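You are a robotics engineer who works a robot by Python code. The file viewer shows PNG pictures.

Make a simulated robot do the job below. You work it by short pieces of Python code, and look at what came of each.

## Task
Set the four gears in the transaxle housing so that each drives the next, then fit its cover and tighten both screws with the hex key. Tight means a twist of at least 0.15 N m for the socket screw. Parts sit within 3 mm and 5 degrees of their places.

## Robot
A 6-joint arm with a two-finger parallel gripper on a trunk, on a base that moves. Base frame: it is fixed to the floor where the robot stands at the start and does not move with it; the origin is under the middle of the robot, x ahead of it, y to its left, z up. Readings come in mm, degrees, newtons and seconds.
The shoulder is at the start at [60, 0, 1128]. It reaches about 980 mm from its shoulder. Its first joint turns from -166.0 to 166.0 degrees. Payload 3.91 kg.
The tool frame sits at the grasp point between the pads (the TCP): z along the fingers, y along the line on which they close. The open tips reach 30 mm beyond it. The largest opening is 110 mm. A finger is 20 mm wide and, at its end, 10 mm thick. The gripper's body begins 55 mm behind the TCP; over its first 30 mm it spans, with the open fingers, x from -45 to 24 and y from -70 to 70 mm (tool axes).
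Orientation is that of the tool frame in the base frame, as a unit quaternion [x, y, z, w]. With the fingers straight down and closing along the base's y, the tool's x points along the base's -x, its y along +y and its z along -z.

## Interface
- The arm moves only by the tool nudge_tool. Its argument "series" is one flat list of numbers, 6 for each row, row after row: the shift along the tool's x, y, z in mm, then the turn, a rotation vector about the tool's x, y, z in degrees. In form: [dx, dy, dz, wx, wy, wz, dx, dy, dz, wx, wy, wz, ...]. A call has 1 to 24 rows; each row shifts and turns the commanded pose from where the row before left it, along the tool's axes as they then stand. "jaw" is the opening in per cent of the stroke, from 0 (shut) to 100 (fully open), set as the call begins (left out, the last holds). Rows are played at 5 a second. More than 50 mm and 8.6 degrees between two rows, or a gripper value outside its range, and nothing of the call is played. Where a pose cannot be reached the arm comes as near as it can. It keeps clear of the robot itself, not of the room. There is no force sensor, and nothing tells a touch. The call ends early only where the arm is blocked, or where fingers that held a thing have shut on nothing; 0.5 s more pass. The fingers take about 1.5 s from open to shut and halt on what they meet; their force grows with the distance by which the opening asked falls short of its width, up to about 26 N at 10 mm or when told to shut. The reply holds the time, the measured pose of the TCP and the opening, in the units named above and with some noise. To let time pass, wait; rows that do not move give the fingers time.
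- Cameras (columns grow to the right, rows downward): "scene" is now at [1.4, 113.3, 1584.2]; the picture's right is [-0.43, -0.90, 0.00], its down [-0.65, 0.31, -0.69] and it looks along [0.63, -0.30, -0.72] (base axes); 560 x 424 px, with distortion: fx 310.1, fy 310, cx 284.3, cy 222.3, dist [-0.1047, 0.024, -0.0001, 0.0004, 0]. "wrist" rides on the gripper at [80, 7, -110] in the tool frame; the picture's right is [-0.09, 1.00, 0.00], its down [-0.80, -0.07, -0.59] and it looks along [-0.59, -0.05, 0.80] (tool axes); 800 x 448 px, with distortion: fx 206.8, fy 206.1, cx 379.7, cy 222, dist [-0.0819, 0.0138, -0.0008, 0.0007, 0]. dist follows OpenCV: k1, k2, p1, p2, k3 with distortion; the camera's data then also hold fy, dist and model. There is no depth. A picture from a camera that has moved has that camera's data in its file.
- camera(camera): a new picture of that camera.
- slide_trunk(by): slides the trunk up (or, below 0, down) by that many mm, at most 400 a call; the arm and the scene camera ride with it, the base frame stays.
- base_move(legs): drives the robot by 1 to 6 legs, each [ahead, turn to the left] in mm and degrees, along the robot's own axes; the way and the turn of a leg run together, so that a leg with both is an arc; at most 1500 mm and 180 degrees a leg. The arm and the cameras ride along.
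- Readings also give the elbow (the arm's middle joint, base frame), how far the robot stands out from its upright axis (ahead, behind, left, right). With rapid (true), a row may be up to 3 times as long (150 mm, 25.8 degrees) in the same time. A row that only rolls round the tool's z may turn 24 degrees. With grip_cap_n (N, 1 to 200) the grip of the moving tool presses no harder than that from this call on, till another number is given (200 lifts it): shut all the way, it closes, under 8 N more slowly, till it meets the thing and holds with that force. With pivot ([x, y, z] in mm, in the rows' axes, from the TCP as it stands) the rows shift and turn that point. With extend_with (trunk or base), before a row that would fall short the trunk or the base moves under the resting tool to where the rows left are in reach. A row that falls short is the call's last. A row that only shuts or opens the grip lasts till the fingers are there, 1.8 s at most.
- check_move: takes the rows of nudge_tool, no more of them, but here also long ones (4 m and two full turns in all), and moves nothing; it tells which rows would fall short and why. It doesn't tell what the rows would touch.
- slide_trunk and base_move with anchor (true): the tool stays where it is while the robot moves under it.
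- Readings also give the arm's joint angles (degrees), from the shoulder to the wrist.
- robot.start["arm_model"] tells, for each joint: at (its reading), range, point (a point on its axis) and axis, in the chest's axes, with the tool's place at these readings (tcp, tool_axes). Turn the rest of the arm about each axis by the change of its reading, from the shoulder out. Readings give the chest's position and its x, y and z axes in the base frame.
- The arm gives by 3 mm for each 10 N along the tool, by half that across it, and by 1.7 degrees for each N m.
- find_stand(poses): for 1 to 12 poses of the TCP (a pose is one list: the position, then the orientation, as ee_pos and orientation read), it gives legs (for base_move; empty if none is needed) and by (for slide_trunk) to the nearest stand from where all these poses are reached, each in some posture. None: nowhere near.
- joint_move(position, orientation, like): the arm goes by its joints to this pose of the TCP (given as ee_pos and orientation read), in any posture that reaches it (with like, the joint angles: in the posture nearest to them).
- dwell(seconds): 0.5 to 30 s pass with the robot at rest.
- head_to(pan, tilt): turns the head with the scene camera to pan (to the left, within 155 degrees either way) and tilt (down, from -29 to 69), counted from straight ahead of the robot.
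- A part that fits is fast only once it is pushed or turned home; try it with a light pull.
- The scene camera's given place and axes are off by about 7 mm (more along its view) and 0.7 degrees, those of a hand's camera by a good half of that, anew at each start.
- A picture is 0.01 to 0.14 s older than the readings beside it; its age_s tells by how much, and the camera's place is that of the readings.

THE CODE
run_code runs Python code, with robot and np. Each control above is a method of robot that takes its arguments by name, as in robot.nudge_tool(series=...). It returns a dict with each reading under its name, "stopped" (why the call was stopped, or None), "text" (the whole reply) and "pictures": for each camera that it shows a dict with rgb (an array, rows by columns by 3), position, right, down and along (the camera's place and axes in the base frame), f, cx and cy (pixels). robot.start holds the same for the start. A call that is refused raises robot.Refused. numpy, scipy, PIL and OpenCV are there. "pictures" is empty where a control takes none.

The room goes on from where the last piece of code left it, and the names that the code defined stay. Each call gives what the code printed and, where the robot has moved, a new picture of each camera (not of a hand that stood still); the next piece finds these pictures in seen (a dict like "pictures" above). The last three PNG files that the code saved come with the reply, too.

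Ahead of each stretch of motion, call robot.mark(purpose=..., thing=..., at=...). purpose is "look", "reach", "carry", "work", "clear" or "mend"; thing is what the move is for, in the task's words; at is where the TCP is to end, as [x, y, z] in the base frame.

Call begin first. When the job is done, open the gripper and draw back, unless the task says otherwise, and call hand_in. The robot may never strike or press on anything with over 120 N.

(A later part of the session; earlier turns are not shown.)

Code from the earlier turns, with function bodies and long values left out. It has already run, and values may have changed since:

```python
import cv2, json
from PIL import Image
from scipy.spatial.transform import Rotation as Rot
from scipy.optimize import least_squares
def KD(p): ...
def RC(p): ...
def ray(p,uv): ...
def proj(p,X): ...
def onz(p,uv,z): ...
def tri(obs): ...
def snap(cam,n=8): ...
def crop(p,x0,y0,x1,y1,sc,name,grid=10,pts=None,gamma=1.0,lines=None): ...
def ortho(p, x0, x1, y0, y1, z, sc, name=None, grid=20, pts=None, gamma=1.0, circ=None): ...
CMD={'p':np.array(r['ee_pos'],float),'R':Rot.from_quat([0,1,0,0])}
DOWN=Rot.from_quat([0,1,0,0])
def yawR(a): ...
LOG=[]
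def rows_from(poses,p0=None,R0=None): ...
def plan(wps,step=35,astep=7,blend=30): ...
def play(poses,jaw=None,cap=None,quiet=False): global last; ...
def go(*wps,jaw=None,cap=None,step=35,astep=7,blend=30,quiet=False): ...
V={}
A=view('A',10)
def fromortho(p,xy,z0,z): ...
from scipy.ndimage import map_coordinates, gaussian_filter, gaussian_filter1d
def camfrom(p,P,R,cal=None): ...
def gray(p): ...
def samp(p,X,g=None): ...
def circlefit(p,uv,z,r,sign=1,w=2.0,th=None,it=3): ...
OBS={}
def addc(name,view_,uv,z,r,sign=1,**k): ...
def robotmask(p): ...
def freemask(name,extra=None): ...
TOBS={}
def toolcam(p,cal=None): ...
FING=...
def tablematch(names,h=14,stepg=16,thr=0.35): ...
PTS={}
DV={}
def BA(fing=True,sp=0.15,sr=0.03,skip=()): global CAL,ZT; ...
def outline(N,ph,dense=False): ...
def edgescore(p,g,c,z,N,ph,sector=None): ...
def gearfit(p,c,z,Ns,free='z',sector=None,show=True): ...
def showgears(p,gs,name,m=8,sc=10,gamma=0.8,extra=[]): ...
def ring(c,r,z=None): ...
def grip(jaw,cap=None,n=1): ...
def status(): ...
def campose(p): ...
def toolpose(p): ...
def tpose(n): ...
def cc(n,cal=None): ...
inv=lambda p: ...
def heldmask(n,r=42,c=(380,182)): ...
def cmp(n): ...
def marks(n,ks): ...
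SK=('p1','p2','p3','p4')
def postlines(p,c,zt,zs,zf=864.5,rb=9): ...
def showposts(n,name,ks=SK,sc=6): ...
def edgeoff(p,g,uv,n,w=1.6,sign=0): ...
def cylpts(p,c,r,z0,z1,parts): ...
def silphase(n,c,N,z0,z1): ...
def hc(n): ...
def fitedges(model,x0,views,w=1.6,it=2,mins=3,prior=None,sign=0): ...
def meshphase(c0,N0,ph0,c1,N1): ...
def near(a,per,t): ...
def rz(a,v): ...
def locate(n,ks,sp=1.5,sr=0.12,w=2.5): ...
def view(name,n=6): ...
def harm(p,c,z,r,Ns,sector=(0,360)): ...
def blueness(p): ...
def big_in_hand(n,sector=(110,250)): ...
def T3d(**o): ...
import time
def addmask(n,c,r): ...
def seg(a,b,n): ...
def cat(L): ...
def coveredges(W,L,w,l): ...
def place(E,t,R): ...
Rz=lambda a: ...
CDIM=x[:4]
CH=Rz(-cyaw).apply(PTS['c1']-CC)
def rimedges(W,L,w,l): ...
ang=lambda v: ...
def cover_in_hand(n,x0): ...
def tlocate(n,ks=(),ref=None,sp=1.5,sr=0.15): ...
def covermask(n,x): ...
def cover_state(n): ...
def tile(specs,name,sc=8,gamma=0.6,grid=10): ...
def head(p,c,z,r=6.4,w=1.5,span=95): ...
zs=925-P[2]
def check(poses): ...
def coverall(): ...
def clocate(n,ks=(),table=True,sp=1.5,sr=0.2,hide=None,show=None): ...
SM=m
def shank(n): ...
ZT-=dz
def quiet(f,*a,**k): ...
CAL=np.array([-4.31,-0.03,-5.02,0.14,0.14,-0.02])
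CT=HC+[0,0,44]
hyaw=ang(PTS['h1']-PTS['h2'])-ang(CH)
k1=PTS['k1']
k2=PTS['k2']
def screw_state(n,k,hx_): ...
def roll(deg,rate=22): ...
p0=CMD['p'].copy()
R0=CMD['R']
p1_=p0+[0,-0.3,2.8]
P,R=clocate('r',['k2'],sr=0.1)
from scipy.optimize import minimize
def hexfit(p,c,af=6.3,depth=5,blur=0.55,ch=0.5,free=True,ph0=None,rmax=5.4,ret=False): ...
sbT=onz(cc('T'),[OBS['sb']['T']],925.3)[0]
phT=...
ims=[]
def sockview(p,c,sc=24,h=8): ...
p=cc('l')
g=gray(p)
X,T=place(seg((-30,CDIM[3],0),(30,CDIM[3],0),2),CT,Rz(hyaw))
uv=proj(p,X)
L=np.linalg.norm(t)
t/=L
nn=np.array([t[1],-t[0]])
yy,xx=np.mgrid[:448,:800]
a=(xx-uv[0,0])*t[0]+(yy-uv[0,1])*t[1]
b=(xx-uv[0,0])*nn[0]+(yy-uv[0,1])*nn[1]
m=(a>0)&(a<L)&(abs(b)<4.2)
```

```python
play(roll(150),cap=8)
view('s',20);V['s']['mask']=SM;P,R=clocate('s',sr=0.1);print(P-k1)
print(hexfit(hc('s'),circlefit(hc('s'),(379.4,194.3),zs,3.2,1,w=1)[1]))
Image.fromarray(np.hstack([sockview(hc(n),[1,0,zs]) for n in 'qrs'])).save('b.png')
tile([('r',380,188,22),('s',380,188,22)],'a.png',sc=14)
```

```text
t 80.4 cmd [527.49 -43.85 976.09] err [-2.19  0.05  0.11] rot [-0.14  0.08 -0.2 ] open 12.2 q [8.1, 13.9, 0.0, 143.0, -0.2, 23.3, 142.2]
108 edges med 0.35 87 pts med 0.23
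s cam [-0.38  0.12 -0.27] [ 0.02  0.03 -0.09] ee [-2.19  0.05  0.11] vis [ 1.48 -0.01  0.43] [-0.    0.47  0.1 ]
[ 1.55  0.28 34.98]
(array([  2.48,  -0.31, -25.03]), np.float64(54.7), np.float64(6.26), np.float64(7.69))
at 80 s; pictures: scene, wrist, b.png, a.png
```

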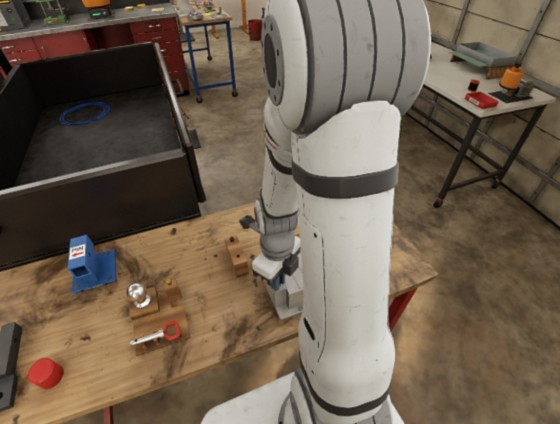

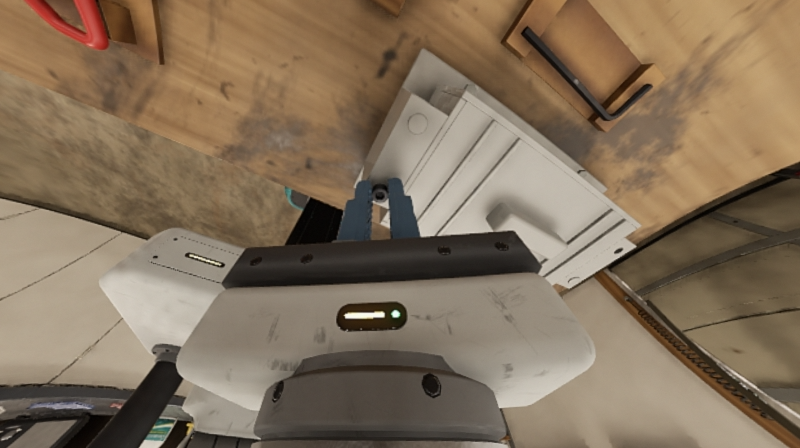

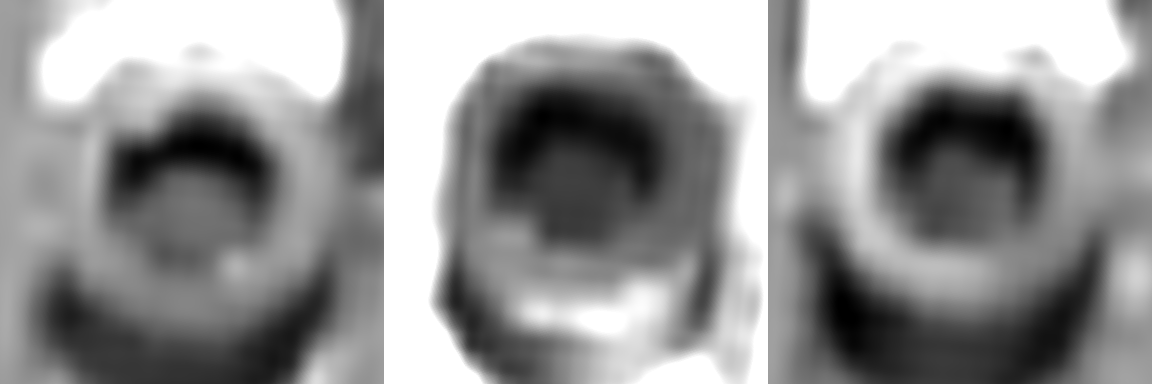

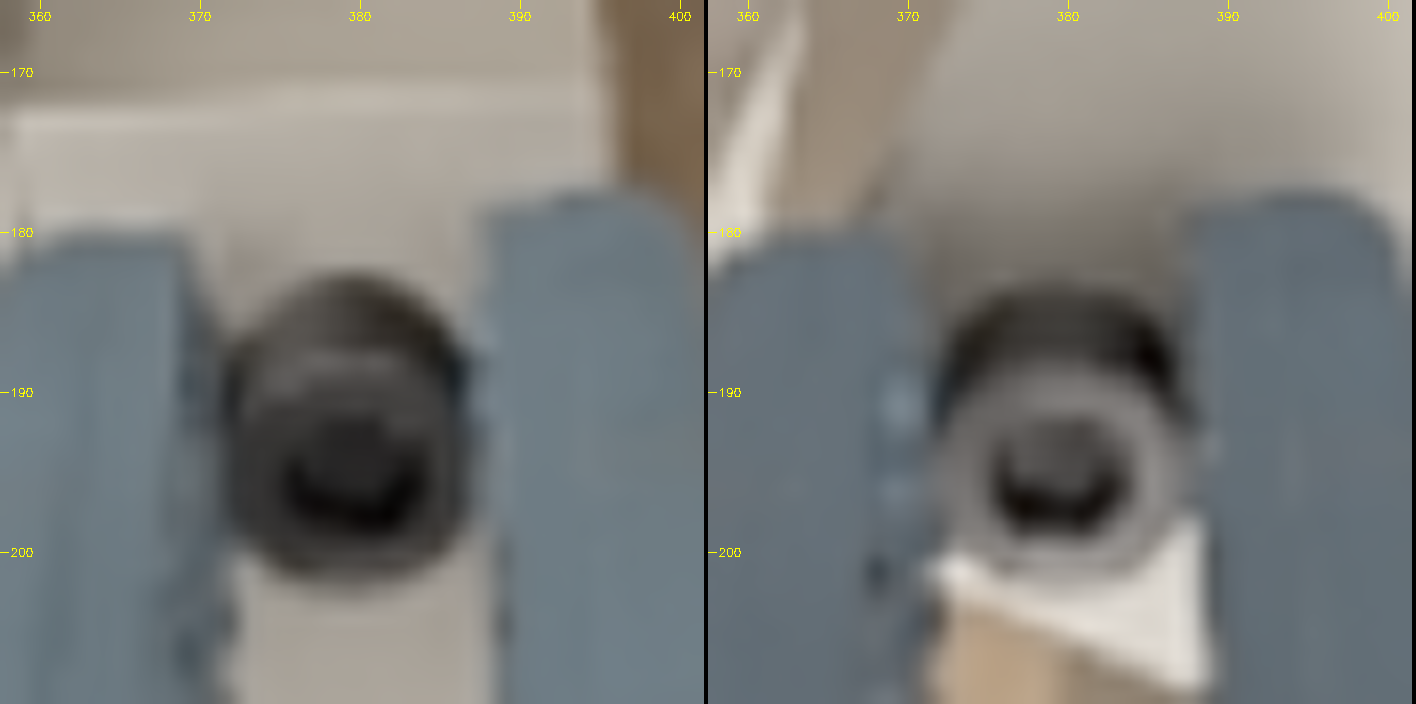

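```python
GR=np.zeros(3)
def toolpose0(p):
    P,R=campose(p)
    if 'ee' not in p: return P,R
    return (P+p['ee'])/2,Rot.concatenate([R,Rot.from_quat(p['q'])]).mean()
def toolpose(p):
    P,R=toolpose0(p); return P,Rot.from_rotvec(np.radians(GR))*R
def BA2(fing=False,sp=0.7,sr=0.08,skip=()):
    global CAL,ZT,GR
    keys=[k for k,o in OBS.items() if len(o)>1 and k not in skip]; tk=list(TOBS)
    names=sorted({v for o in [OBS[k] for k in keys]+list(TOBS.values()) for v in o}); tp={n:toolpose0(V[n]) for n in names}; data={}
    for n in names:
        ids=[i for i,k in enumerate(keys) if n in OBS[k]]+[len(keys)+i for i,k in enumerate(tk) if n in TOBS[k]]
        uv=np.array([OBS[k][n] for k in keys if n in OBS[k]]+[TOBS[k][n] for k in tk if n in TOBS[k]],float).reshape(-1,2)
        I0=dict(V[n],right=[1,0,0],down=[0,1,0],along=[0,0,1]); data[n]=(np.array(ids,int),uv,ray(I0,uv))
    N=len(keys)+len(tk)
    def fun(x,out=False):
        cal=x[:6];zt=x[6]; cams={}; Am=np.zeros((N,3,3));bm=np.zeros((N,3))
        for i,n in enumerate(names):
            e=x[9+6*i:15+6*i]; P,R=tp[n]; cams[n]=c=camfrom(V[n],P+e[:3],Rot.from_rotvec(np.radians(e[3:]+[x[7],x[8],0]))*R,cal)
            ids,uv,dc=data[n]; d=dc@np.array([c['right'],c['down'],c['along']]); w=(d[:,2]*200/(c['position'][2]-880))**2; M=(np.eye(3)-d[:,:,None]*d[:,None,:])*w[:,None,None]
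            Am[ids]+=M; bm[ids]+=M@c['position']
        Am[len(keys):,2,2]+=1e3; bm[len(keys):,2]+=1e3*zt
        X=np.linalg.solve(Am,bm[...,None])[...,0]
        res={n:proj(cams[n],X[data[n][0]])-data[n][1] for n in names}
        if out: return X,res
        return np.concatenate([res[n].ravel()/0.15 for n in names]+[cal[:2]/5,[(cal[2]+5.02)/(0.01 if not fing else 3)],cal[3:]/0.35,x[7:9]/0.5,(x[9:].reshape(-1,6)/np.r_[[sp]*3,[sr]*3]).ravel()])
    f=least_squares(fun,np.r_[CAL,ZT,GR[:2],np.concatenate([DV.get(n,np.zeros(6)) for n in names])],loss='soft_l1',f_scale=2,x_scale='jac',max_nfev=25)
    sd=np.sqrt(np.diag(np.linalg.inv(f.jac.T@f.jac))); X,res=fun(f.x,True)
    print('cal',f.x[:9],'sd',sd[:9],'cost',f.cost)
    for i,n in enumerate(names):
        DV[n]=f.x[9+6*i:15+6*i]
        if len(res[n])>5: print(n,len(res[n]),'rms %.2f'%np.sqrt((res[n]**2).mean()),DV[n])
    for i,k in enumerate(keys): PTS[k]=X[i]; print(k,X[i])
    CAL=f.x[:6];ZT=f.x[6];GR=np.r_[f.x[7:9],0]
OBS['k2']={n:circlefit(cc(n),proj(cc(n),k2)[0],k2[2],4.6,w=2.5)[0] for n in 'fgrs'}
for n in 'moq': OBS['bh'][n]=circlefit(cc(n),proj(cc(n),PTS['bh'])[0],917,4.5)[0]
MAPV=['W1','A','B','C','E','F','I','K','N','P','W','S','T','f','h','k','l','m','o','q','r','s']
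t0=time.time();tablematch(MAPV);BA2(skip=SK+('k1',));print(time.time()-t0)
f=least_squares(lambda x:(proj(toolcam(A),np.array([a for a,b in FING])*[x[3]/10,1,1]+x[:3])-np.array([b for a,b in FING])).ravel(),[0,0,0,10]);print('finger offset',f.x)
```

```text
162 {'W1': 48, 'A': 18, 'B': 7, 'C': 4, 'E': 16, 'F': 14, 'I': 25, 'K': 36, 'N': 17, 'P': 58, 'W': 49, 'S': 13, 'T': 9, 'f': 34, 'h': 54, 'k': 69, 'l': 26, 'm': 23, 'o': 17, 'q': 16, 'r': 42, 's': 50}
cal [ -3.42   0.94  -5.02   0.22   0.12  -0.03 857.46   0.06  -0.  ] sd [0.25 0.25 0.01 0.04 0.04 0.06 0.26 0.04 0.05] cost 221.2584300972912
A 24 rms 0.07 [-0.57  0.13 -0.1   0.04  0.04 -0.03]
B 12 rms 0.06 [-0.47 -0.67 -0.82 -0.13 -0.08  0.08]
C 6 rms 0.04 [ 0.68 -0.29  0.71 -0.04  0.03 -0.03]
E 21 rms 0.11 [ 0.07  0.19 -0.6  -0.02 -0.03  0.01]
F 17 rms 0.13 [-0.53 -1.12  0.57  0.04  0.05 -0.14]
I 27 rms 0.05 [ 0.1  -0.36 -0.27 -0.04 -0.01 -0.02]
K 40 rms 0.09 [ 0.45  0.08 -0.58 -0.    0.04  0.44]
N 19 rms 0.09 [-0.07 -0.27 -0.63 -0.   -0.04 -0.05]
P 61 rms 0.05 [ 0.23  0.32  0.21  0.06  0.01 -0.03]
S 16 rms 0.04 [-0.07 -0.53  0.4  -0.01  0.02 -0.03]
T 11 rms 0.05 [-0.52  0.17  1.   -0.04 -0.02 -0.03]
W 52 rms 0.06 [ 1.35  0.48 -0.34 -0.02  0.03 -0.1 ]
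W1 53 rms 0.08 [-0.28  0.22  0.27 -0.03 -0.    0.03]
f 35 rms 0.05 [-0.43 -0.18 -1.23  0.08  0.1   0.06]
h 54 rms 0.07 [-0.49 -0.45 -0.35 -0.03 -0.02 -0.07]
k 70 rms 0.05 [ 0.33  0.56 -0.99 -0.01 -0.1  -0.07]
l 27 rms 0.06 [ 0.21 -0.68  0.05 -0.02  0.01  0.06]
m 24 rms 0.06 [ 0.44 -0.08  0.08 -0.01 -0.   -0.  ]
o 18 rms 0.05 [-0.47 -0.21 -0.44 -0.03  0.03 -0.02]
q 17 rms 0.05 [-0.94  0.56  0.41  0.02  0.01  0.04]
r 43 rms 0.12 [ 0.07  0.02  0.08  0.07 -0.03  0.02]
s 51 rms 0.12 [ 0.18  0.58  0.2   0.03 -0.    0.22]
orange [576.75  55.46 881.08]
grey [ 575.13 -402.75  881.14]
yellow [ 687.41 -398.4   880.98]
h1 [526.74 -43.64 897.3 ]
h2 [ 573.51 -315.34  897.24]
m [537.41 -82.71 879.61]
c1 [ 797.83 -178.93  901.76]
c2 [ 847.46 -450.44  901.66]
k2 [ 573.1  -314.66  941.54]
bh [666.57  11.72 916.55]
sb [726.58   9.85 926.34]
12.530014038085938
finger offset [ 0.97  0.8  -0.1   9.39]
at 80 s; pictures: none, as the robot has not moved
```

```python
HC=(PTS['h1']+PTS['h2'])/2;CT=HC+[0,0,44];hyaw=ang(PTS['h1']-PTS['h2'])-ang(CH)
def withhide(n):
    p=cc(n);p['hide']=robotmask(V[n])|V[n].get('mask',0)*(n not in 'fcde');return p
def cm(p,x):
    global CDIM
    CDIM=x[4:8]; X,T=place(coverall(),x[:3],Rz(x[3])); c=(X-p['position'])@RC(p); X=np.where((c[:,2]>0.35*np.linalg.norm(c,axis=1))[:,None],X,p['position']+p['along']*10-p['down']*15); return X,T
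x,e,n_=fitedges(cm,np.r_[CT,hyaw,CDIM],{n:withhide(n) for n in 'fhklmoqrs'},w=2,it=3,mins=5);print(x,e,n_,CT,hyaw)
CT=x[:3];hyaw=x[3];CDIM=x[4:8]
k1=PTS['k1']=np.r_[PTS['h1'][:2],CT[2]];k2=np.r_[PTS['h2'][:2],CT[2]];print(CT+rz(hyaw,CH),CT-rz(hyaw,CH),PTS['k2'])
REF=['A','E','F','I','K','N','P','W','S','T','h','k','r','s']
def axis_z(p,uv,xy):
    d=ray(p,[uv])[0];o=p['position'];t=((np.array(xy[:2])-o[:2])@d[:2])/(d[:2]@d[:2]);X=o+t*d;return X[2],X[:2]-xy[:2]
for n in 'qrs':
    c=hexfit(cc(n),onz(cc(n),[(379.4,195)],954.5)[0]);u=proj(cc(n),c[0])[0];u2=head(cc(n),c[0],954.5,span=60)
    print(n,c[1],axis_z(cc(n),u,k1),'rim',u2[1:3],tpose(n)[0])
c=hexfit(cc('T'),onz(cc('T'),[OBS['sb']['T']],925.3)[0]);uT=proj(cc('T'),c[0])[0];c=hexfit(cc('S'),onz(cc('S'),[OBS['sb']['S']],925.3)[0]);uS=proj(cc('S'),c[0])[0]
sb=T3d(S=uS,T=uT,A=(546.6,246.6))
```

```text
[ 549.59 -179.38  941.62   -1.89   59.39  118.1    41.79  147.29] 0.1977682649893951 785 [ 550.13 -179.49  941.27] -1.9142786664779692
[526.14 -43.5  941.63] [ 573.04 -315.27  941.62] [ 573.1  -314.66  941.54]
q 56.1 (np.float64(954.3559133983472), array([-0.27, -0.38])) rim (array([526.71, -44.03, 954.5 ]), np.float64(6.325694146283547)) [526.9  -43.66 978.53]
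r 1.2 (np.float64(955.7722510607887), array([0.03, 0.38])) rim (array([526.41, -43.51, 954.5 ]), np.float64(6.098035864428438)) [526.34 -44.17 977.18]
s 22.1 (np.float64(954.4191321166312), array([-0.02,  0.04])) rim (array([526.84, -43.87, 954.5 ]), np.float64(5.783916787365341)) [526.38 -43.18 976.21]
[726.37   9.93 924.97] [array([0.1, 0.3]), array([-1.2,  0. ]), array([0.3, 0. ])]
at 80 s; pictures: none, as the robot has not moved
```

```python
robot.mark(purpose='work',thing='first socket screw, light pull to check the thread',at=[527.5,-44,984])
c0=CMD['p'].copy();play([(c0+[0,0,z],CMD['R']) for z in (2,4.5,7)])
view('t',12);V['t']['mask']=SM;P,R=clocate('t',['k2'],sr=0.1);print(P-k1)
c=hexfit(hc('t'),circlefit(hc('t'),(379.4,194.3),zs,3.2,1,w=1)[1]);print(c,axis_z(cc('t'),proj(hc('t'),c[0])[0],k1))
tile([('s',380,188,22),('t',380,188,22)],'a.png',sc=14)
```

```text
t 81.5 cmd [527.49 -43.85 983.09] err [-1.39  0.45 -0.79] rot [-0.11 -0.03  0.13] open 11.3 q [8.2, 12.7, 0.0, 143.0, -0.2, 24.3, 141.8]
107 edges med 0.1 101 pts med 0.06
t cam [-0.24 -1.52 -0.56] [-0.1  -0.1   0.24] ee [-1.39  0.45 -0.79] vis [-1.7   0.26 -0.27] [-0.07 -0.28  0.13]
[-0.96  0.06 41.2 ]
(array([  0.7 ,   1.  , -25.03]), np.float64(55.9), np.float64(16.57), np.float64(18.34)) (np.float64(960.2694376162776), array([ 0.29, -0.62]))
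at 81 s; pictures: scene, wrist, a.png
```

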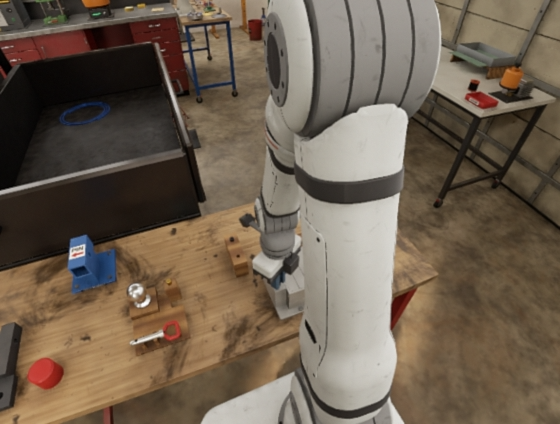

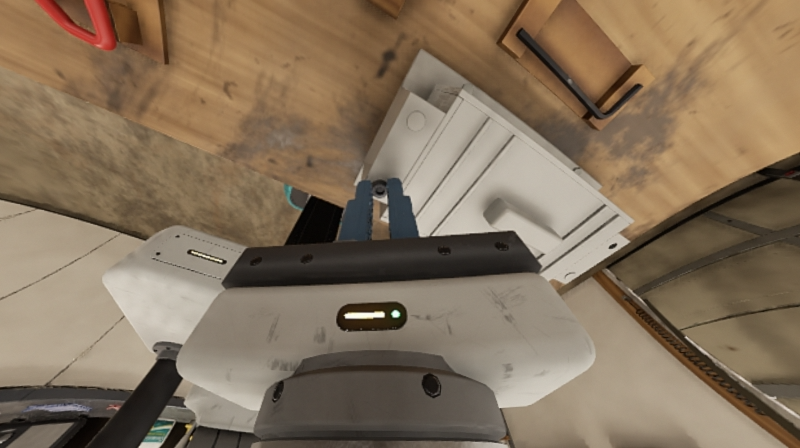

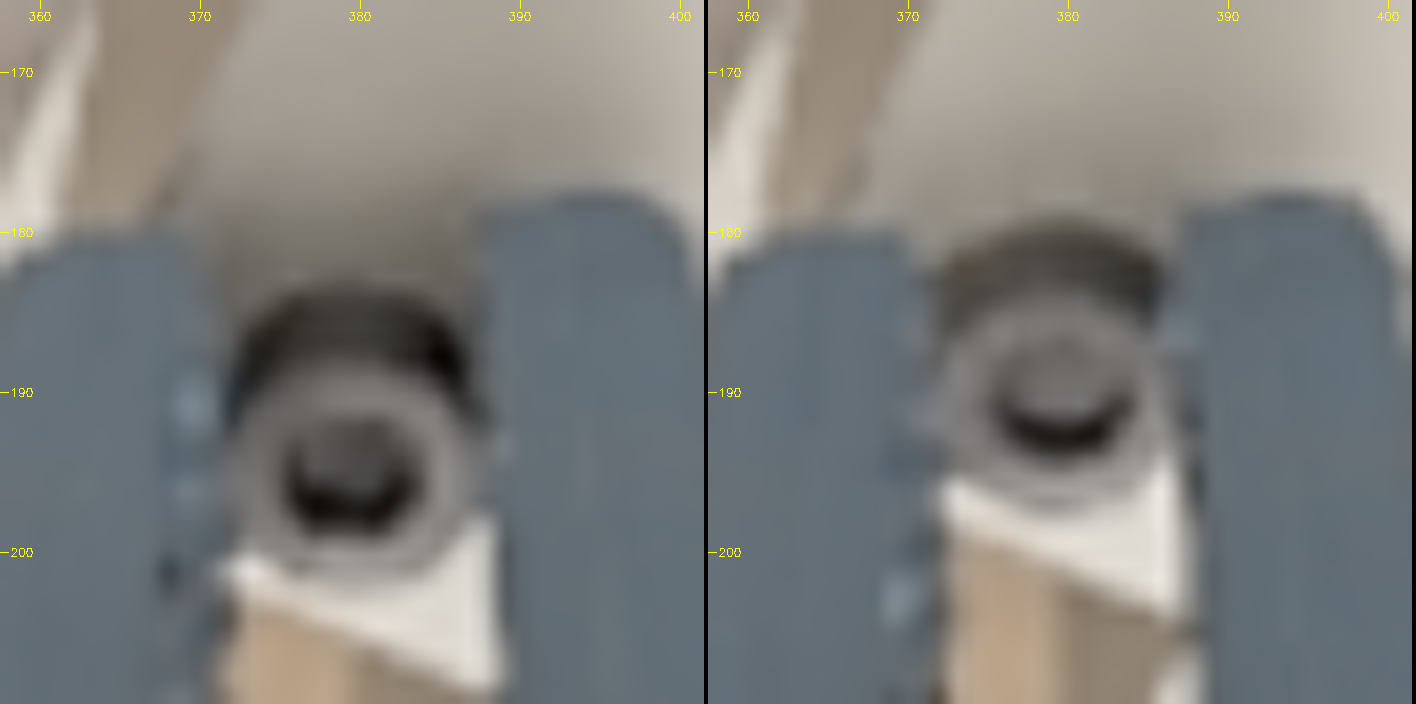

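```python
def play(poses,jaw=None,cap=None,quiet=False,rapid=False):
    global last
    nch=int(np.ceil(len(poses)/24)); k=int(np.ceil(len(poses)/nch))
    for i in range(0,len(poses),k):
        ch=poses[i:i+k]; kw={}
        if i==0 and jaw is not None: kw['jaw']=float(jaw)
        if i==0 and cap is not None: kw['grip_cap_n']=cap
        if rapid: kw['rapid']=True
        last=robot.nudge_tool(series=[float(x) for x in np.round(rows_from(ch).ravel(),4)],**kw)
        CMD['p']=np.array(ch[-1][0],float);CMD['R']=ch[-1][1]
        LOG.append((CMD['p'].copy(),CMD['R'],last))
        if last['stopped']:
            print('STOPPED',last['text']); raise RuntimeError('stopped')
    if not quiet: status()
    return last
FO=np.array([0.97,0.8,0])
def ease(total,rate):
    n=1
    while True:
        v=np.array([min(1,0.4*(i+1),0.35*(n-i)) for i in range(n)])
        if v.sum()*rate>=abs(total): return np.cumsum(v)/v.sum()
        n+=1
def spin(c,y0,y1,z1=None,rate=23):
    c0=CMD['p']+CMD['R'].apply(FO); c=np.array(c,float); out=[]
    for t in ease(y1-y0,rate):
        R=yawR(y0+(y1-y0)*t); out.append((c0+(c-c0)*t-R.apply(FO),R))
    return out
def screw_z(n,k,ks=(),zg=954):
    view(n,12);V[n]['mask']=SM;P,R=quiet(clocate,n,list(ks),sr=0.1);p=cc(n)
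    c=hexfit(p,np.r_[k[:2],zg]);c=hexfit(p,c[0],ph0=c[1]);z,e=axis_z(p,proj(p,c[0])[0],k)
    print(n,'fingers - axis',P+R.apply(FO)-k,'head top %.2f'%z,e,'phase',c[1:]);return z,c[1]
print(axis_z(cc('t'),proj(cc('t'),hexfit(cc('t'),np.r_[k1[:2],954.4])[0])[0],k1))
C1=np.r_[k1[:2]+[1.2,-0.2],975.7]
robot.mark(purpose='work',thing='first socket screw, run down by hand',at=list(C1))
grip(20)
play(spin(C1,-150,150),rapid=True)
screw_z('u',k1)
grip(0,cap=5)
play(spin(C1,150,-150),rapid=True)
screw_z('v',k1,['k2'],953.5)
tile([('s',380,188,18),('u',380,188,18),('v',380,188,18)],'a.png',sc=10)
```

```text
(np.float64(954.2846856281483), array([ 0.13, -0.29]))
t 82.1 cmd [527.49 -43.85 983.09] err [-1.19 -1.35  0.91] rot [ 0.03 -0.11  0.27] open 22.1 q [8.2, 12.7, 0.0, 142.8, 0.0, 24.5, 141.7]
t 85.5 cmd [527.5  -42.66 975.7 ] err [-0.6   0.16  0.2 ] rot [-0.19  0.17  0.2 ] open 22.1 q [7.8, 14.0, 0.0, 143.0, -0.4, 23.1, -157.8]
u fingers - axis [ 1.45  0.28 34.1 ] head top 953.81 [-0.32 -0.47] phase (np.float64(7.1), np.float64(5.33), np.float64(6.2))
t 86.6 cmd [527.5  -42.66 975.7 ] err [-1.4  -2.14  0.  ] rot [-0.38  0.34 -0.02] open 12.8 q [7.8, 14.1, 0.0, 143.0, -0.8, 23.2, -157.0]
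t 90.7 cmd [526.7  -43.63 975.7 ] err [-1.5  -1.37  0.1 ] rot [0.19 0.17 0.13] open 12.9 q [8.4, 13.9, 0.0, 143.1, 0.5, 23.2, 141.1]
v fingers - axis [ 0.32 -0.3  33.98] head top 953.34 [ 0.08 -0.18] phase (np.float64(54.1), np.float64(5.76), np.float64(6.12))
at 91 s; pictures: scene, wrist, a.png
```

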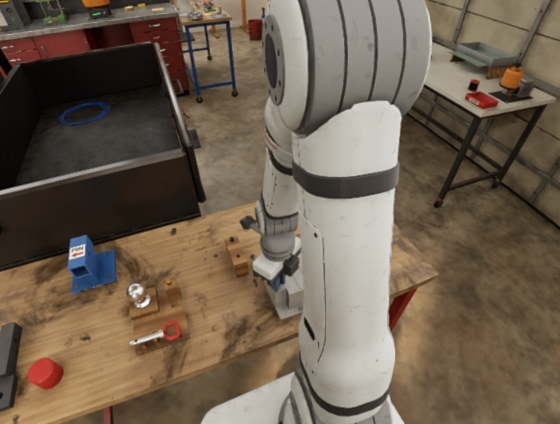

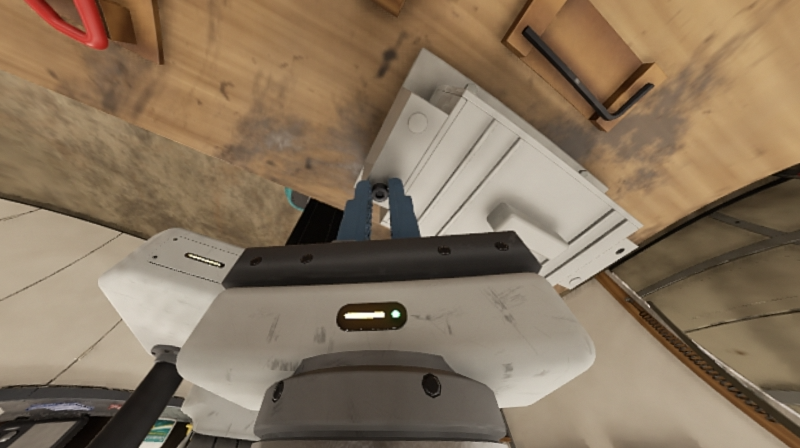

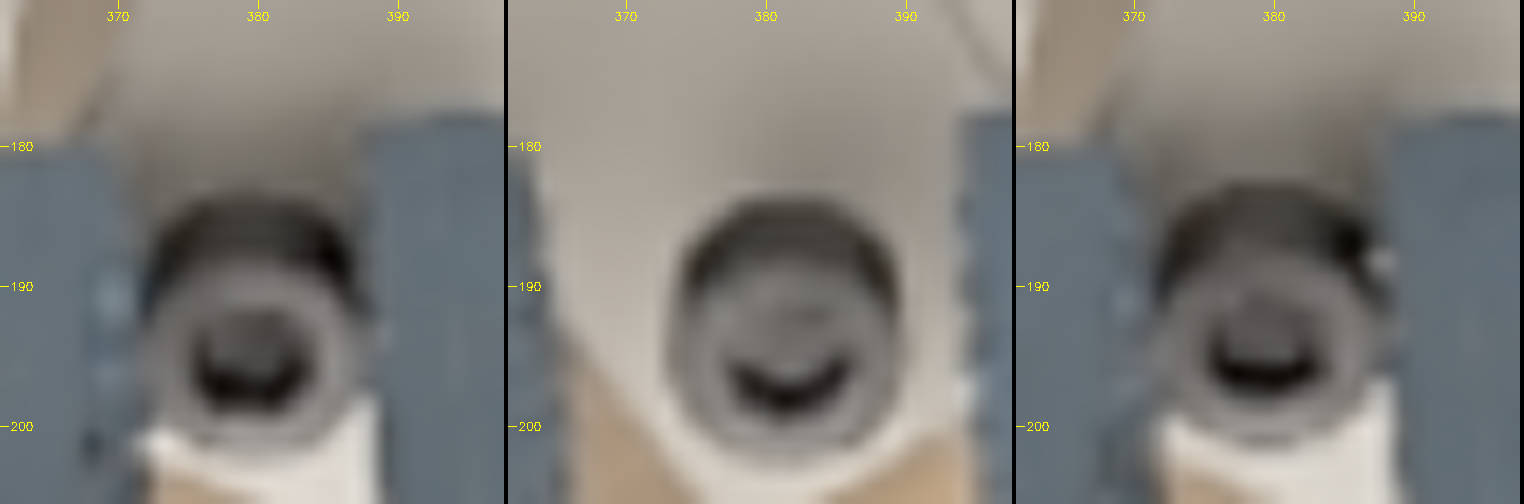

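```python
robot.mark(purpose='work',thing='first socket screw, light pull to check the thread',at=[527,-44,980])
c0=CMD['p'].copy();play([(c0+[0,0,z],CMD['R']) for z in (0.3,1.5,2.8,4)],cap=8)
screw_z('w',k1,['k2'],953.5);cmp('v');cmp('w')
tile([('v',380,188,18),('w',380,188,18)],'a.png',sc=10)
p=toolcam(A)
def onx(p,uv,x): d=ray(p,uv);return p['position']+d*((x-p['position'][0])/d[:,0])[:,None]
print(onx(p,[(246,247),(516,231),(222,283),(545,270)],24));print(onx(p,[(218,292),(178,355),(190,392),(555,283),(596,352),(580,385)],30))
print(onx(p,[(387.5,178),(399,178),(403,195),(409,195),(413,215),(417,236)],9.5))
```

```text
t 91.8 cmd [526.7  -43.63 979.7 ] err [-1.2  -0.87 -0.2 ] rot [0.16 0.28 0.13] open 12.9 q [8.3, 13.4, 0.0, 142.9, 0.4, 23.9, 141.2]
w fingers - axis [ 0.5  -0.22 37.14] head top 953.50 [ 0.16 -0.35] phase (np.float64(5.0), np.float64(6.83), np.float64(7.15))
v cam [ 0.36 -1.25  0.61] [0.14 0.07 0.14] ee [-1.5  -1.37  0.1 ] vis [-0.88 -0.1  -0.1 ] [ 0.23 -0.1   0.03]
w cam [0.11 0.11 0.02] [0.19 0.18 0.1 ] ee [-1.2  -0.87 -0.2 ] vis [-0.7  -0.02 -0.94] [ 0.21 -0.07  0.08]
[[ 24.   -52.17 -55.24]
 [ 24.    55.36 -55.81]
 [ 24.   -51.38 -73.57]
 [ 24.    54.73 -75.06]]
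[[  30.    -43.73  -81.64]
 [  30.    -42.89  -99.1 ]
 [  30.    -34.3  -105.88]
 [  30.     49.37  -84.06]
 [  30.     47.04 -100.75]
 [  30.     40.07 -105.76]]
[[  9.5    7.64  32.05]
 [  9.5   16.34  30.44]
 [  9.5   17.04   3.76]
 [  9.5   20.89   3.19]
 [  9.5   20.6  -19.8 ]
 [  9.5   20.3  -37.96]]
at 92 s; pictures: scene, wrist, a.png
```

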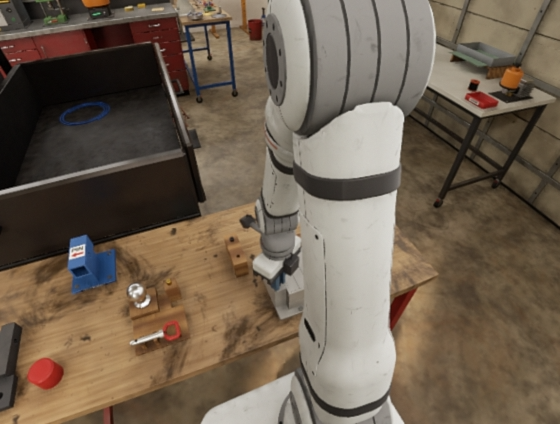

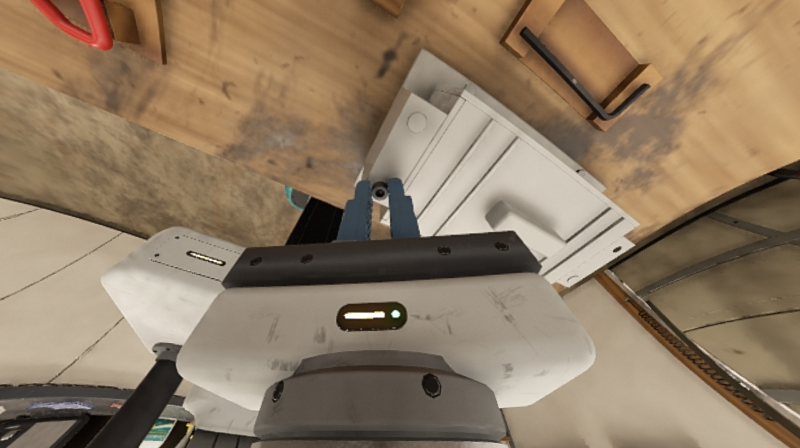

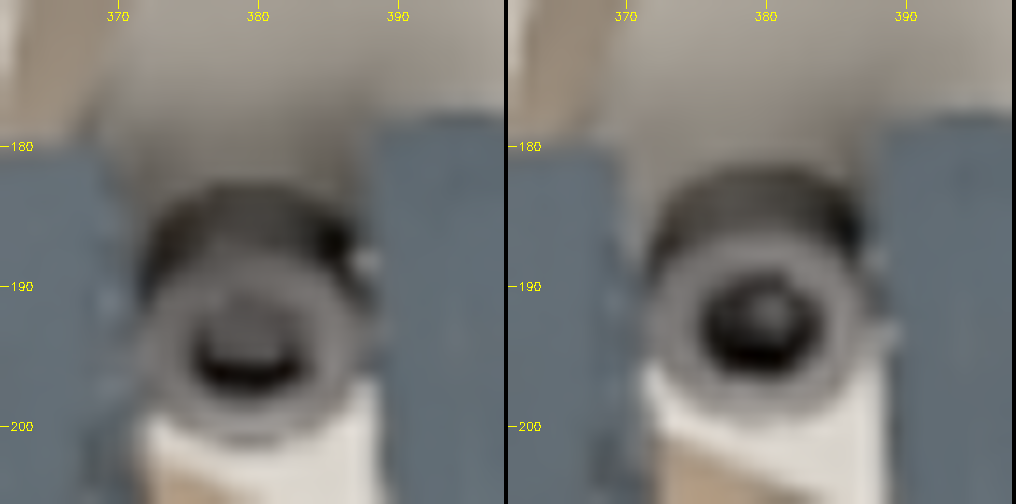

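```python
robot.mark(purpose='clear',thing='first socket screw',at=[527,-44,1005])
yb=-30.5;Tb=np.r_[sb[:2],950.7]-yawR(yb).apply(FO)
grip(26,cap=200)
robot.mark(purpose='reach',thing='second socket screw',at=list(Tb))
go(([529,-43,1008],yawR(-143)),(Tb+[-8,-2,45],yawR(yb-4)),(Tb+[0.5,0,13],yawR(yb)),step=40,astep=8.4,blend=25)
view('x');P,R=tlocate('x');u,c,rr,e=head(cc('x'),sb,925);print(c,rr,e,P+R.apply(FO));print(hexfit(cc('x'),sb))
crop(V['x'],340,150,420,215,10,'a.png',gamma=0.7)
```

```text
t 93.2 cmd [526.7  -43.63 979.7 ] err [-0.4   0.53 -0.2 ] rot [0.11 0.03 0.02] open 28.6 q [8.2, 13.3, 0.0, 143.0, 0.2, 23.8, 141.4]
t 97.2 cmd [727.3    8.75 963.7 ] err [-1.4   0.85  0.5 ] rot [-0.33  0.09  0.01] open 28.6 q [-1.0, 33.8, 0.0, 108.7, -0.3, 37.6, 31.7]
23 pts rms px 0.12 sd [0.3  0.28 0.16 0.14 0.11 0.03]
x cam [-1.74 -0.96 -0.44] [-0.1   0.1  -0.03] ee [-1.4   0.85  0.5 ] vis [-2.03  0.16 -0.03] [-0.16 -0.12  0.11]
[726.05   9.88 925.  ] 6.4754787498872854 0.06155653133277639 [724.85  10.1  963.67]
(array([726.29,   9.93, 924.97]), np.float64(53.7), np.float64(2.99), np.float64(3.6))
at 97 s; pictures: scene, wrist, a.png
```

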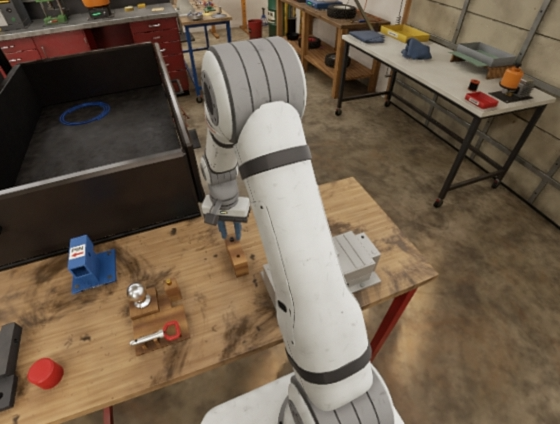

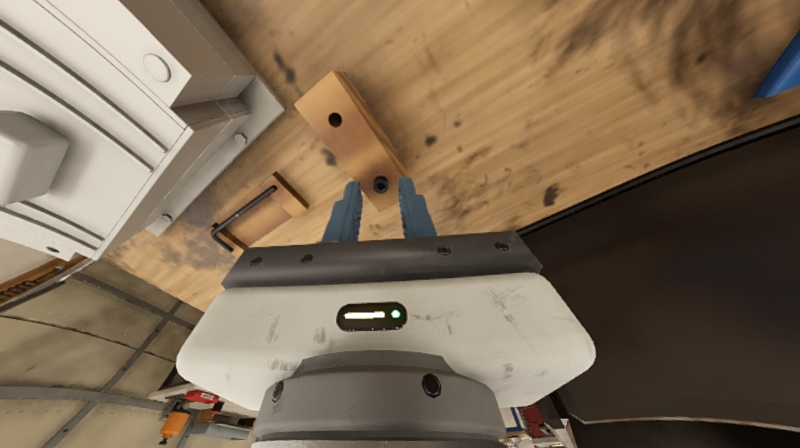

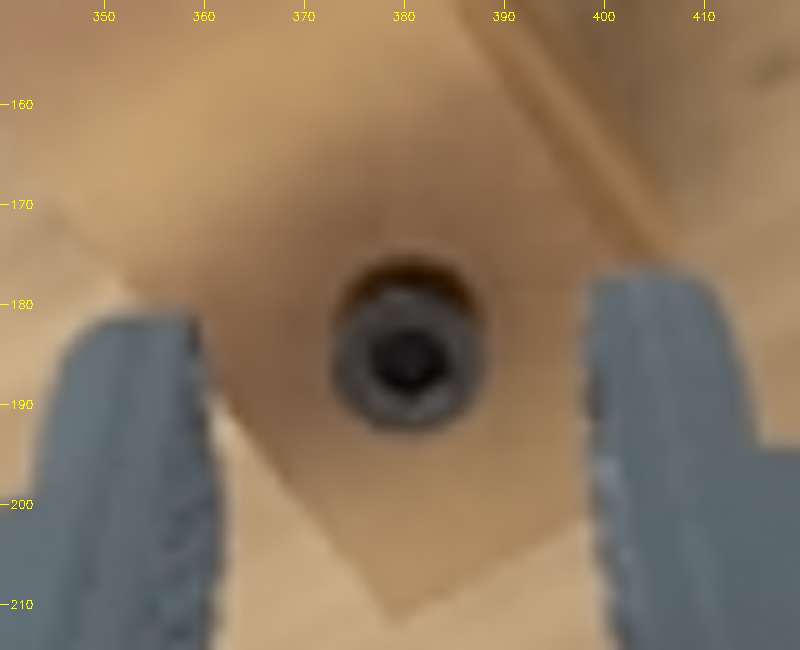

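```python
tgt=CMD['p']+np.r_[726.2,9.9,950.3]-(P+R.apply(FO))
go((tgt,),step=8)
grip(0)
view('y');P,R=tlocate('y');zs2=925-P[2];print(P,zs2)
hx2=hexfit(hc('y'),(R*DOWN.inv()).inv().apply(np.r_[726.2,9.9,925]-P));print(hx2);hx2=hx2[0]
if 9<last['opening']<14:
    robot.mark(purpose='carry',thing='second socket screw',at=[k2[0],k2[1],980])
    ys=125;Tt=k2+[0,0,6]-rz(ys,hx2+[0,0,-63]);c0=CMD['p'].copy();R0=CMD['R']
    lift=[(c0+[0,0,z],R0) for z in (6,18,33,48,62)]
    CMD['p']=lift[-1][0];pl=plan([(c0+[-4,-8,88],yawR(yb+10)),(Tt+[3,6,14],yawR(ys-4)),(Tt,yawR(ys))],step=40,astep=8.4,blend=20);CMD['p']=c0
    play(lift+pl)
    view('z',12);V['z']['mask']=SM;P,R=clocate('z',sr=0.1)
    c=hexfit(hc('z'),hx2);print(c);hx=hx2;shank('z')
    d=P+(R*DOWN.inv()).apply(hx2+[0,0,-63])-k2;print('tip-hole',d)
    crop(V['z'],355,145,405,205,16,'a.png',gamma=0.7,lines=[proj(cc('z'),ring(k2,4.55)),proj(hc('z'),ring(hx2+[0,0,-63],3.9))])
```

```text
t 98.4 cmd [728.66   8.56 950.33] err [-1.06 -0.26  0.07] rot [-0.19  0.17 -0.1 ] open 28.6 q [-1.0, 35.3, 0.0, 108.4, -0.3, 36.3, 31.8]
t 99.1 cmd [728.66   8.56 950.33] err [-0.76 -0.16 -0.23] rot [-0.19  0.17 -0.1 ] open 11.9 q [-1.0, 35.4, 0.0, 108.4, -0.3, 36.3, 31.8]
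19 pts rms px 0.05 sd [0.26 0.25 0.33 0.14 0.14 0.05]
y cam [-0.66 -0.01  1.67] [-0.15  0.11  0.02] ee [-0.76 -0.16 -0.23] vis [-0.48 -0.06  0.73] [-0.12  0.09  0.15]
[728.18   8.5  951.06] -26.05838917049357
(array([ -1.27,   0.5 , -26.06]), np.float64(47.6), np.float64(4.19), np.float64(4.49))
t 105.2 cmd [ 573.19 -314.01 1036.68] err [-0.69 -0.59  0.72] rot [ 0.21  0.15 -0.03] open 11.9 q [41.5, 22.9, 0.0, 112.9, 0.0, 44.4, -166.6]
73 edges med 0.3 192 pts med 0.15
z cam [ 0.67 -0.3   1.17] [0.05 0.13 0.  ] ee [-0.69 -0.59  0.72] vis [-0.47  1.2   0.53] [-0.45 -0.19 -0.1 ]
(array([ -1.42,   0.55, -26.06]), np.float64(32.7), np.float64(4.92), np.float64(5.83))
[[  0.95   0.92   0.92   0.95]
 [-74.49 -64.72 -55.71 -47.38]
 [  8.7    8.85   9.05   9.05]]
tip-hole [-0.18  0.5   6.54]
at 105 s; pictures: scene, wrist, a.png
```

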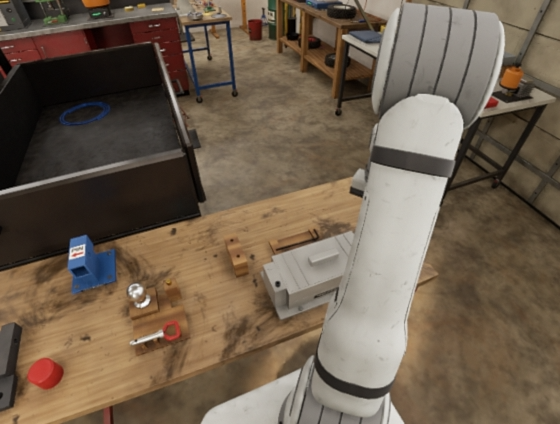

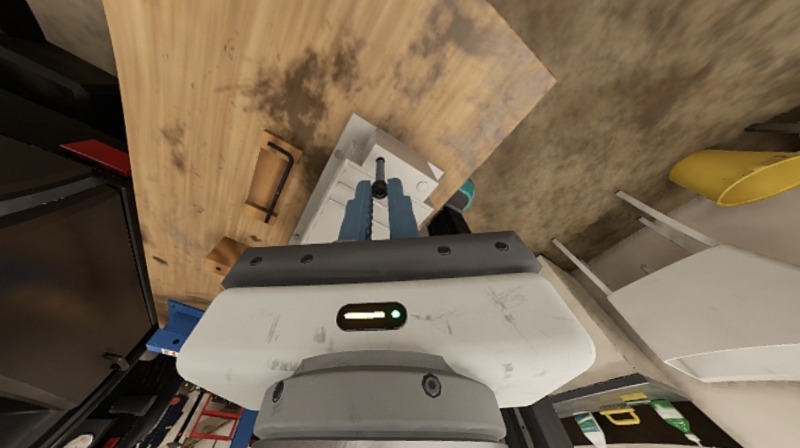

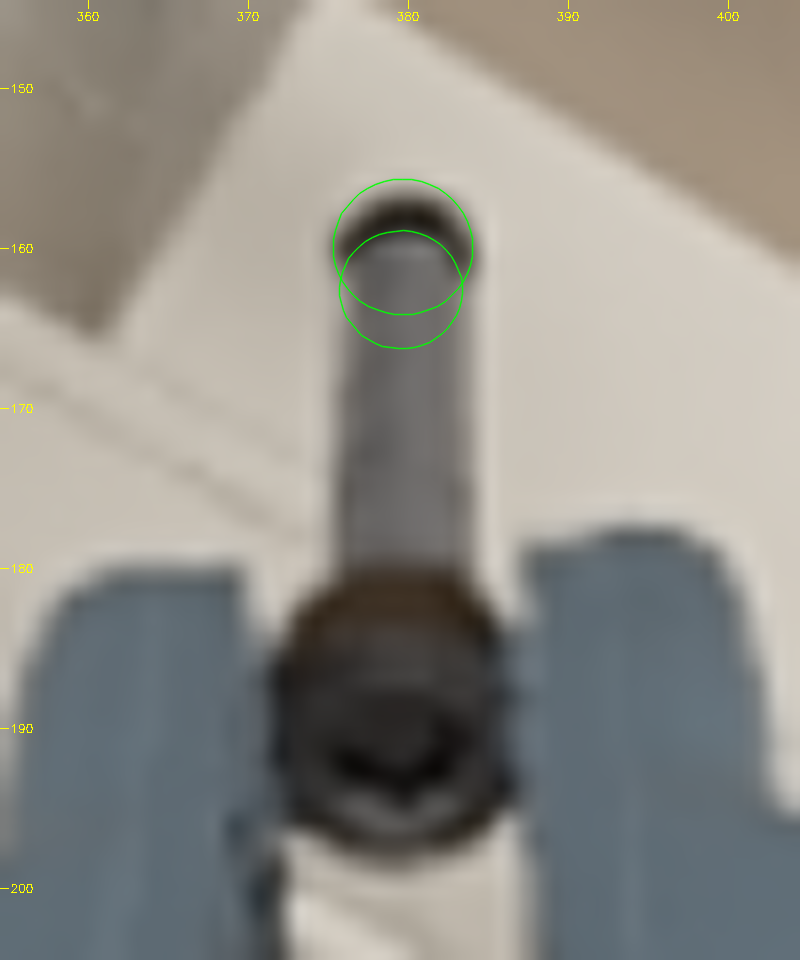

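```python
c0=CMD['p'].copy()
play([(c0+[0,0,-z],CMD['R']) for z in (2,4.5,7,9.5,12)])
view('aa');V['aa']['mask']=SM;P,R=clocate('aa',sr=0.1);d=P+(R*DOWN.inv()).apply(hx2+[0,0,-63])-k2;print('tip-hole',d)
sk=hexfit(hc('aa'),hx2)[0];print(sk)
if d[2]<-4 and np.linalg.norm(sk-hx2)<1.0:
    c0=CMD['p'].copy();h=d[2]+51
    play([(c0+[0,0,-z*h],CMD['R']) for z in (0.1,0.26,0.44,0.62,0.77,0.88,0.95,1)])
    screw_z('ab',k2,zg=955);cmp('ab')
    tile([('aa',380,178,28),('ab',380,178,28)],'a.png',sc=14)
else: tile([('z',380,178,28),('aa',380,178,28)],'a.png',sc=14)
```

```text
t 106.4 cmd [ 573.19 -314.01 1024.68] err [ 0.61 -2.29  1.92] rot [ 0.05  0.1  -0.18] open 11.9 q [41.5, 24.1, 0.0, 113.3, 0.0, 42.7, -166.4]
68 edges med 0.3 192 pts med 0.15
aa cam [-1.14 -1.61  0.59] [ 0.07  0.13 -0.06] ee [ 0.61 -2.29  1.92] vis [0.54 1.18 0.73] [-0.49 -0.17 -0.17]
tip-hole [ 0.8   0.41 -5.25]
[ -1.46   0.6  -26.06]
t 108.3 cmd [ 573.19 -314.01  978.93] err [ 0.41 -0.39 -0.23] rot [ 0.16  0.31 -0.18] open 11.9 q [41.6, 28.8, 0.0, 114.8, -0.1, 36.7, -166.5]
ab fingers - axis [ 0.29  0.09 38.45] head top 956.41 [-0.01 -0.01] phase (np.float64(54.4), np.float64(4.59), np.float64(5.2))
ab cam [-0.19 -1.14  0.75] [ 0.13  0.33 -0.01] ee [ 0.41 -0.39 -0.23] vis [0.71 0.02 1.14] [-0.23  0.14 -0.17]
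at 108 s; pictures: scene, wrist, a.png
```

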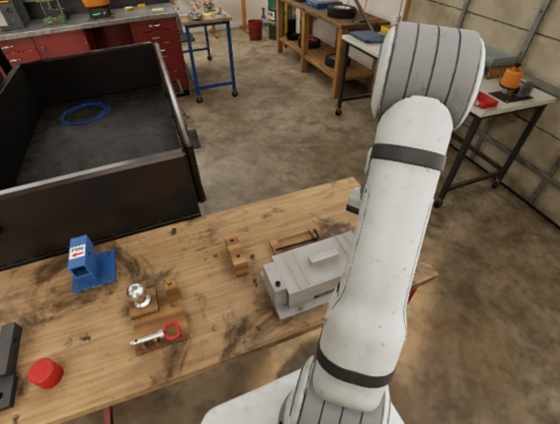

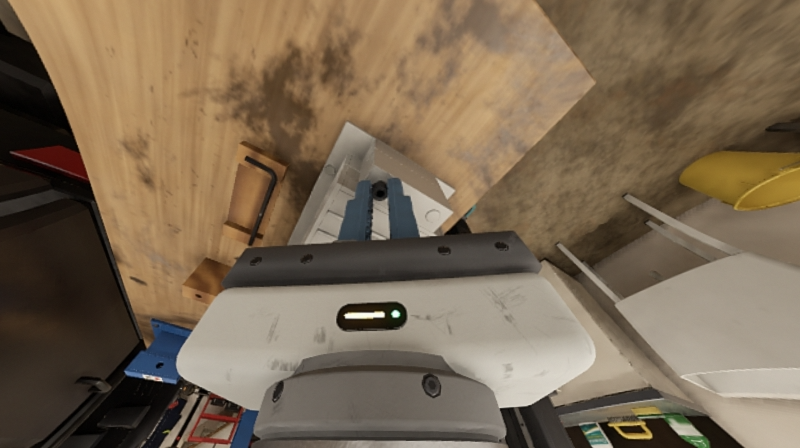

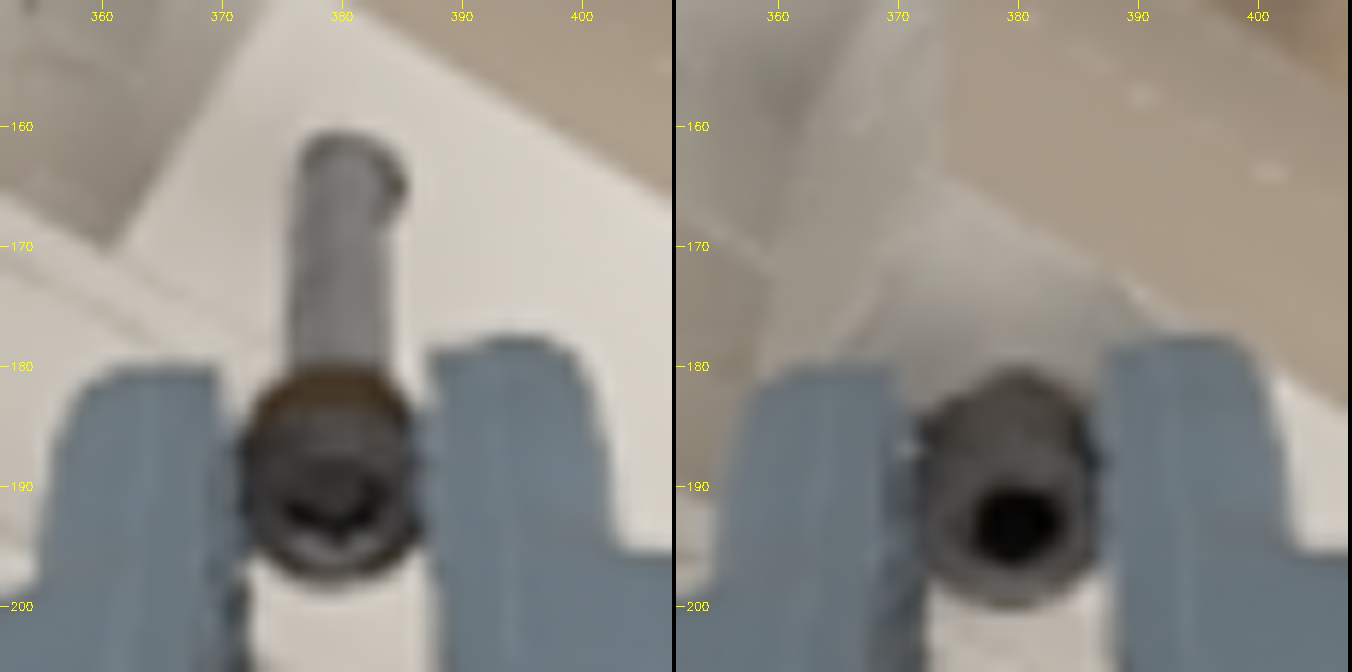

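```python
C2=CMD['p']+CMD['R'].apply(FO)+[0,0,-2.2]
robot.mark(purpose='work',thing='second socket screw, started in its thread',at=list(C2))
play([(CMD['p']+[0,0,-1.2],CMD['R'])]+[(p_+[0,0,-1.2*(1-i/16)],R_) for i,(p_,R_) in enumerate(spin(C2,125,-175))],cap=8,rapid=True)
screw_z('ac',k2,zg=955);cmp('ac')
robot.mark(purpose='work',thing='second socket screw, light pull to check the thread',at=list(C2+[0,0,4]))
c0=CMD['p'].copy();play([(c0+[0,0,z],CMD['R']) for z in (1.3,2.7,4)])
screw_z('ad',k2,zg=955);cmp('ad')
tile([('ab',380,188,18),('ac',380,188,18),('ad',380,188,18)],'a.png',sc=10)
```

```text
t 111.9 cmd [ 572.06 -314.56  976.58] err [ 0.24 -2.44  1.72] rot [-0.35  0.21 -0.07] open 12.4 q [41.5, 28.9, 0.0, 115.0, -0.5, 36.1, 134.0]
ac fingers - axis [-0.01  0.26 36.7 ] head top 955.03 [-0.    0.08] phase (np.float64(44.8), np.float64(6.91), np.float64(7.47))
ac cam [ 0.45 -0.55  1.04] [-0.38  0.09 -0.14] ee [ 0.24 -2.44  1.72] vis [0.4  0.18 1.73] [-0.41 -0.18  0.65]
t 112.6 cmd [ 572.06 -314.56  980.58] err [ 0.24 -2.44 -2.18] rot [-0.24  0.22 -0.19] open 12.4 q [41.5, 28.7, 0.0, 115.1, -0.6, 36.1, 134.1]
ad fingers - axis [ 0.08  0.25 36.71] head top 955.02 [-0.    0.03] phase (np.float64(42.6), np.float64(7.38), np.float64(8.08))
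ad cam [ 0.46 -0.57 -2.9 ] [-0.36  0.13 -0.17] ee [ 0.24 -2.44 -2.18] vis [ 0.5   0.18 -2.26] [-0.43 -0.1  -0.13]
at 113 s; pictures: scene, wrist, a.png
```

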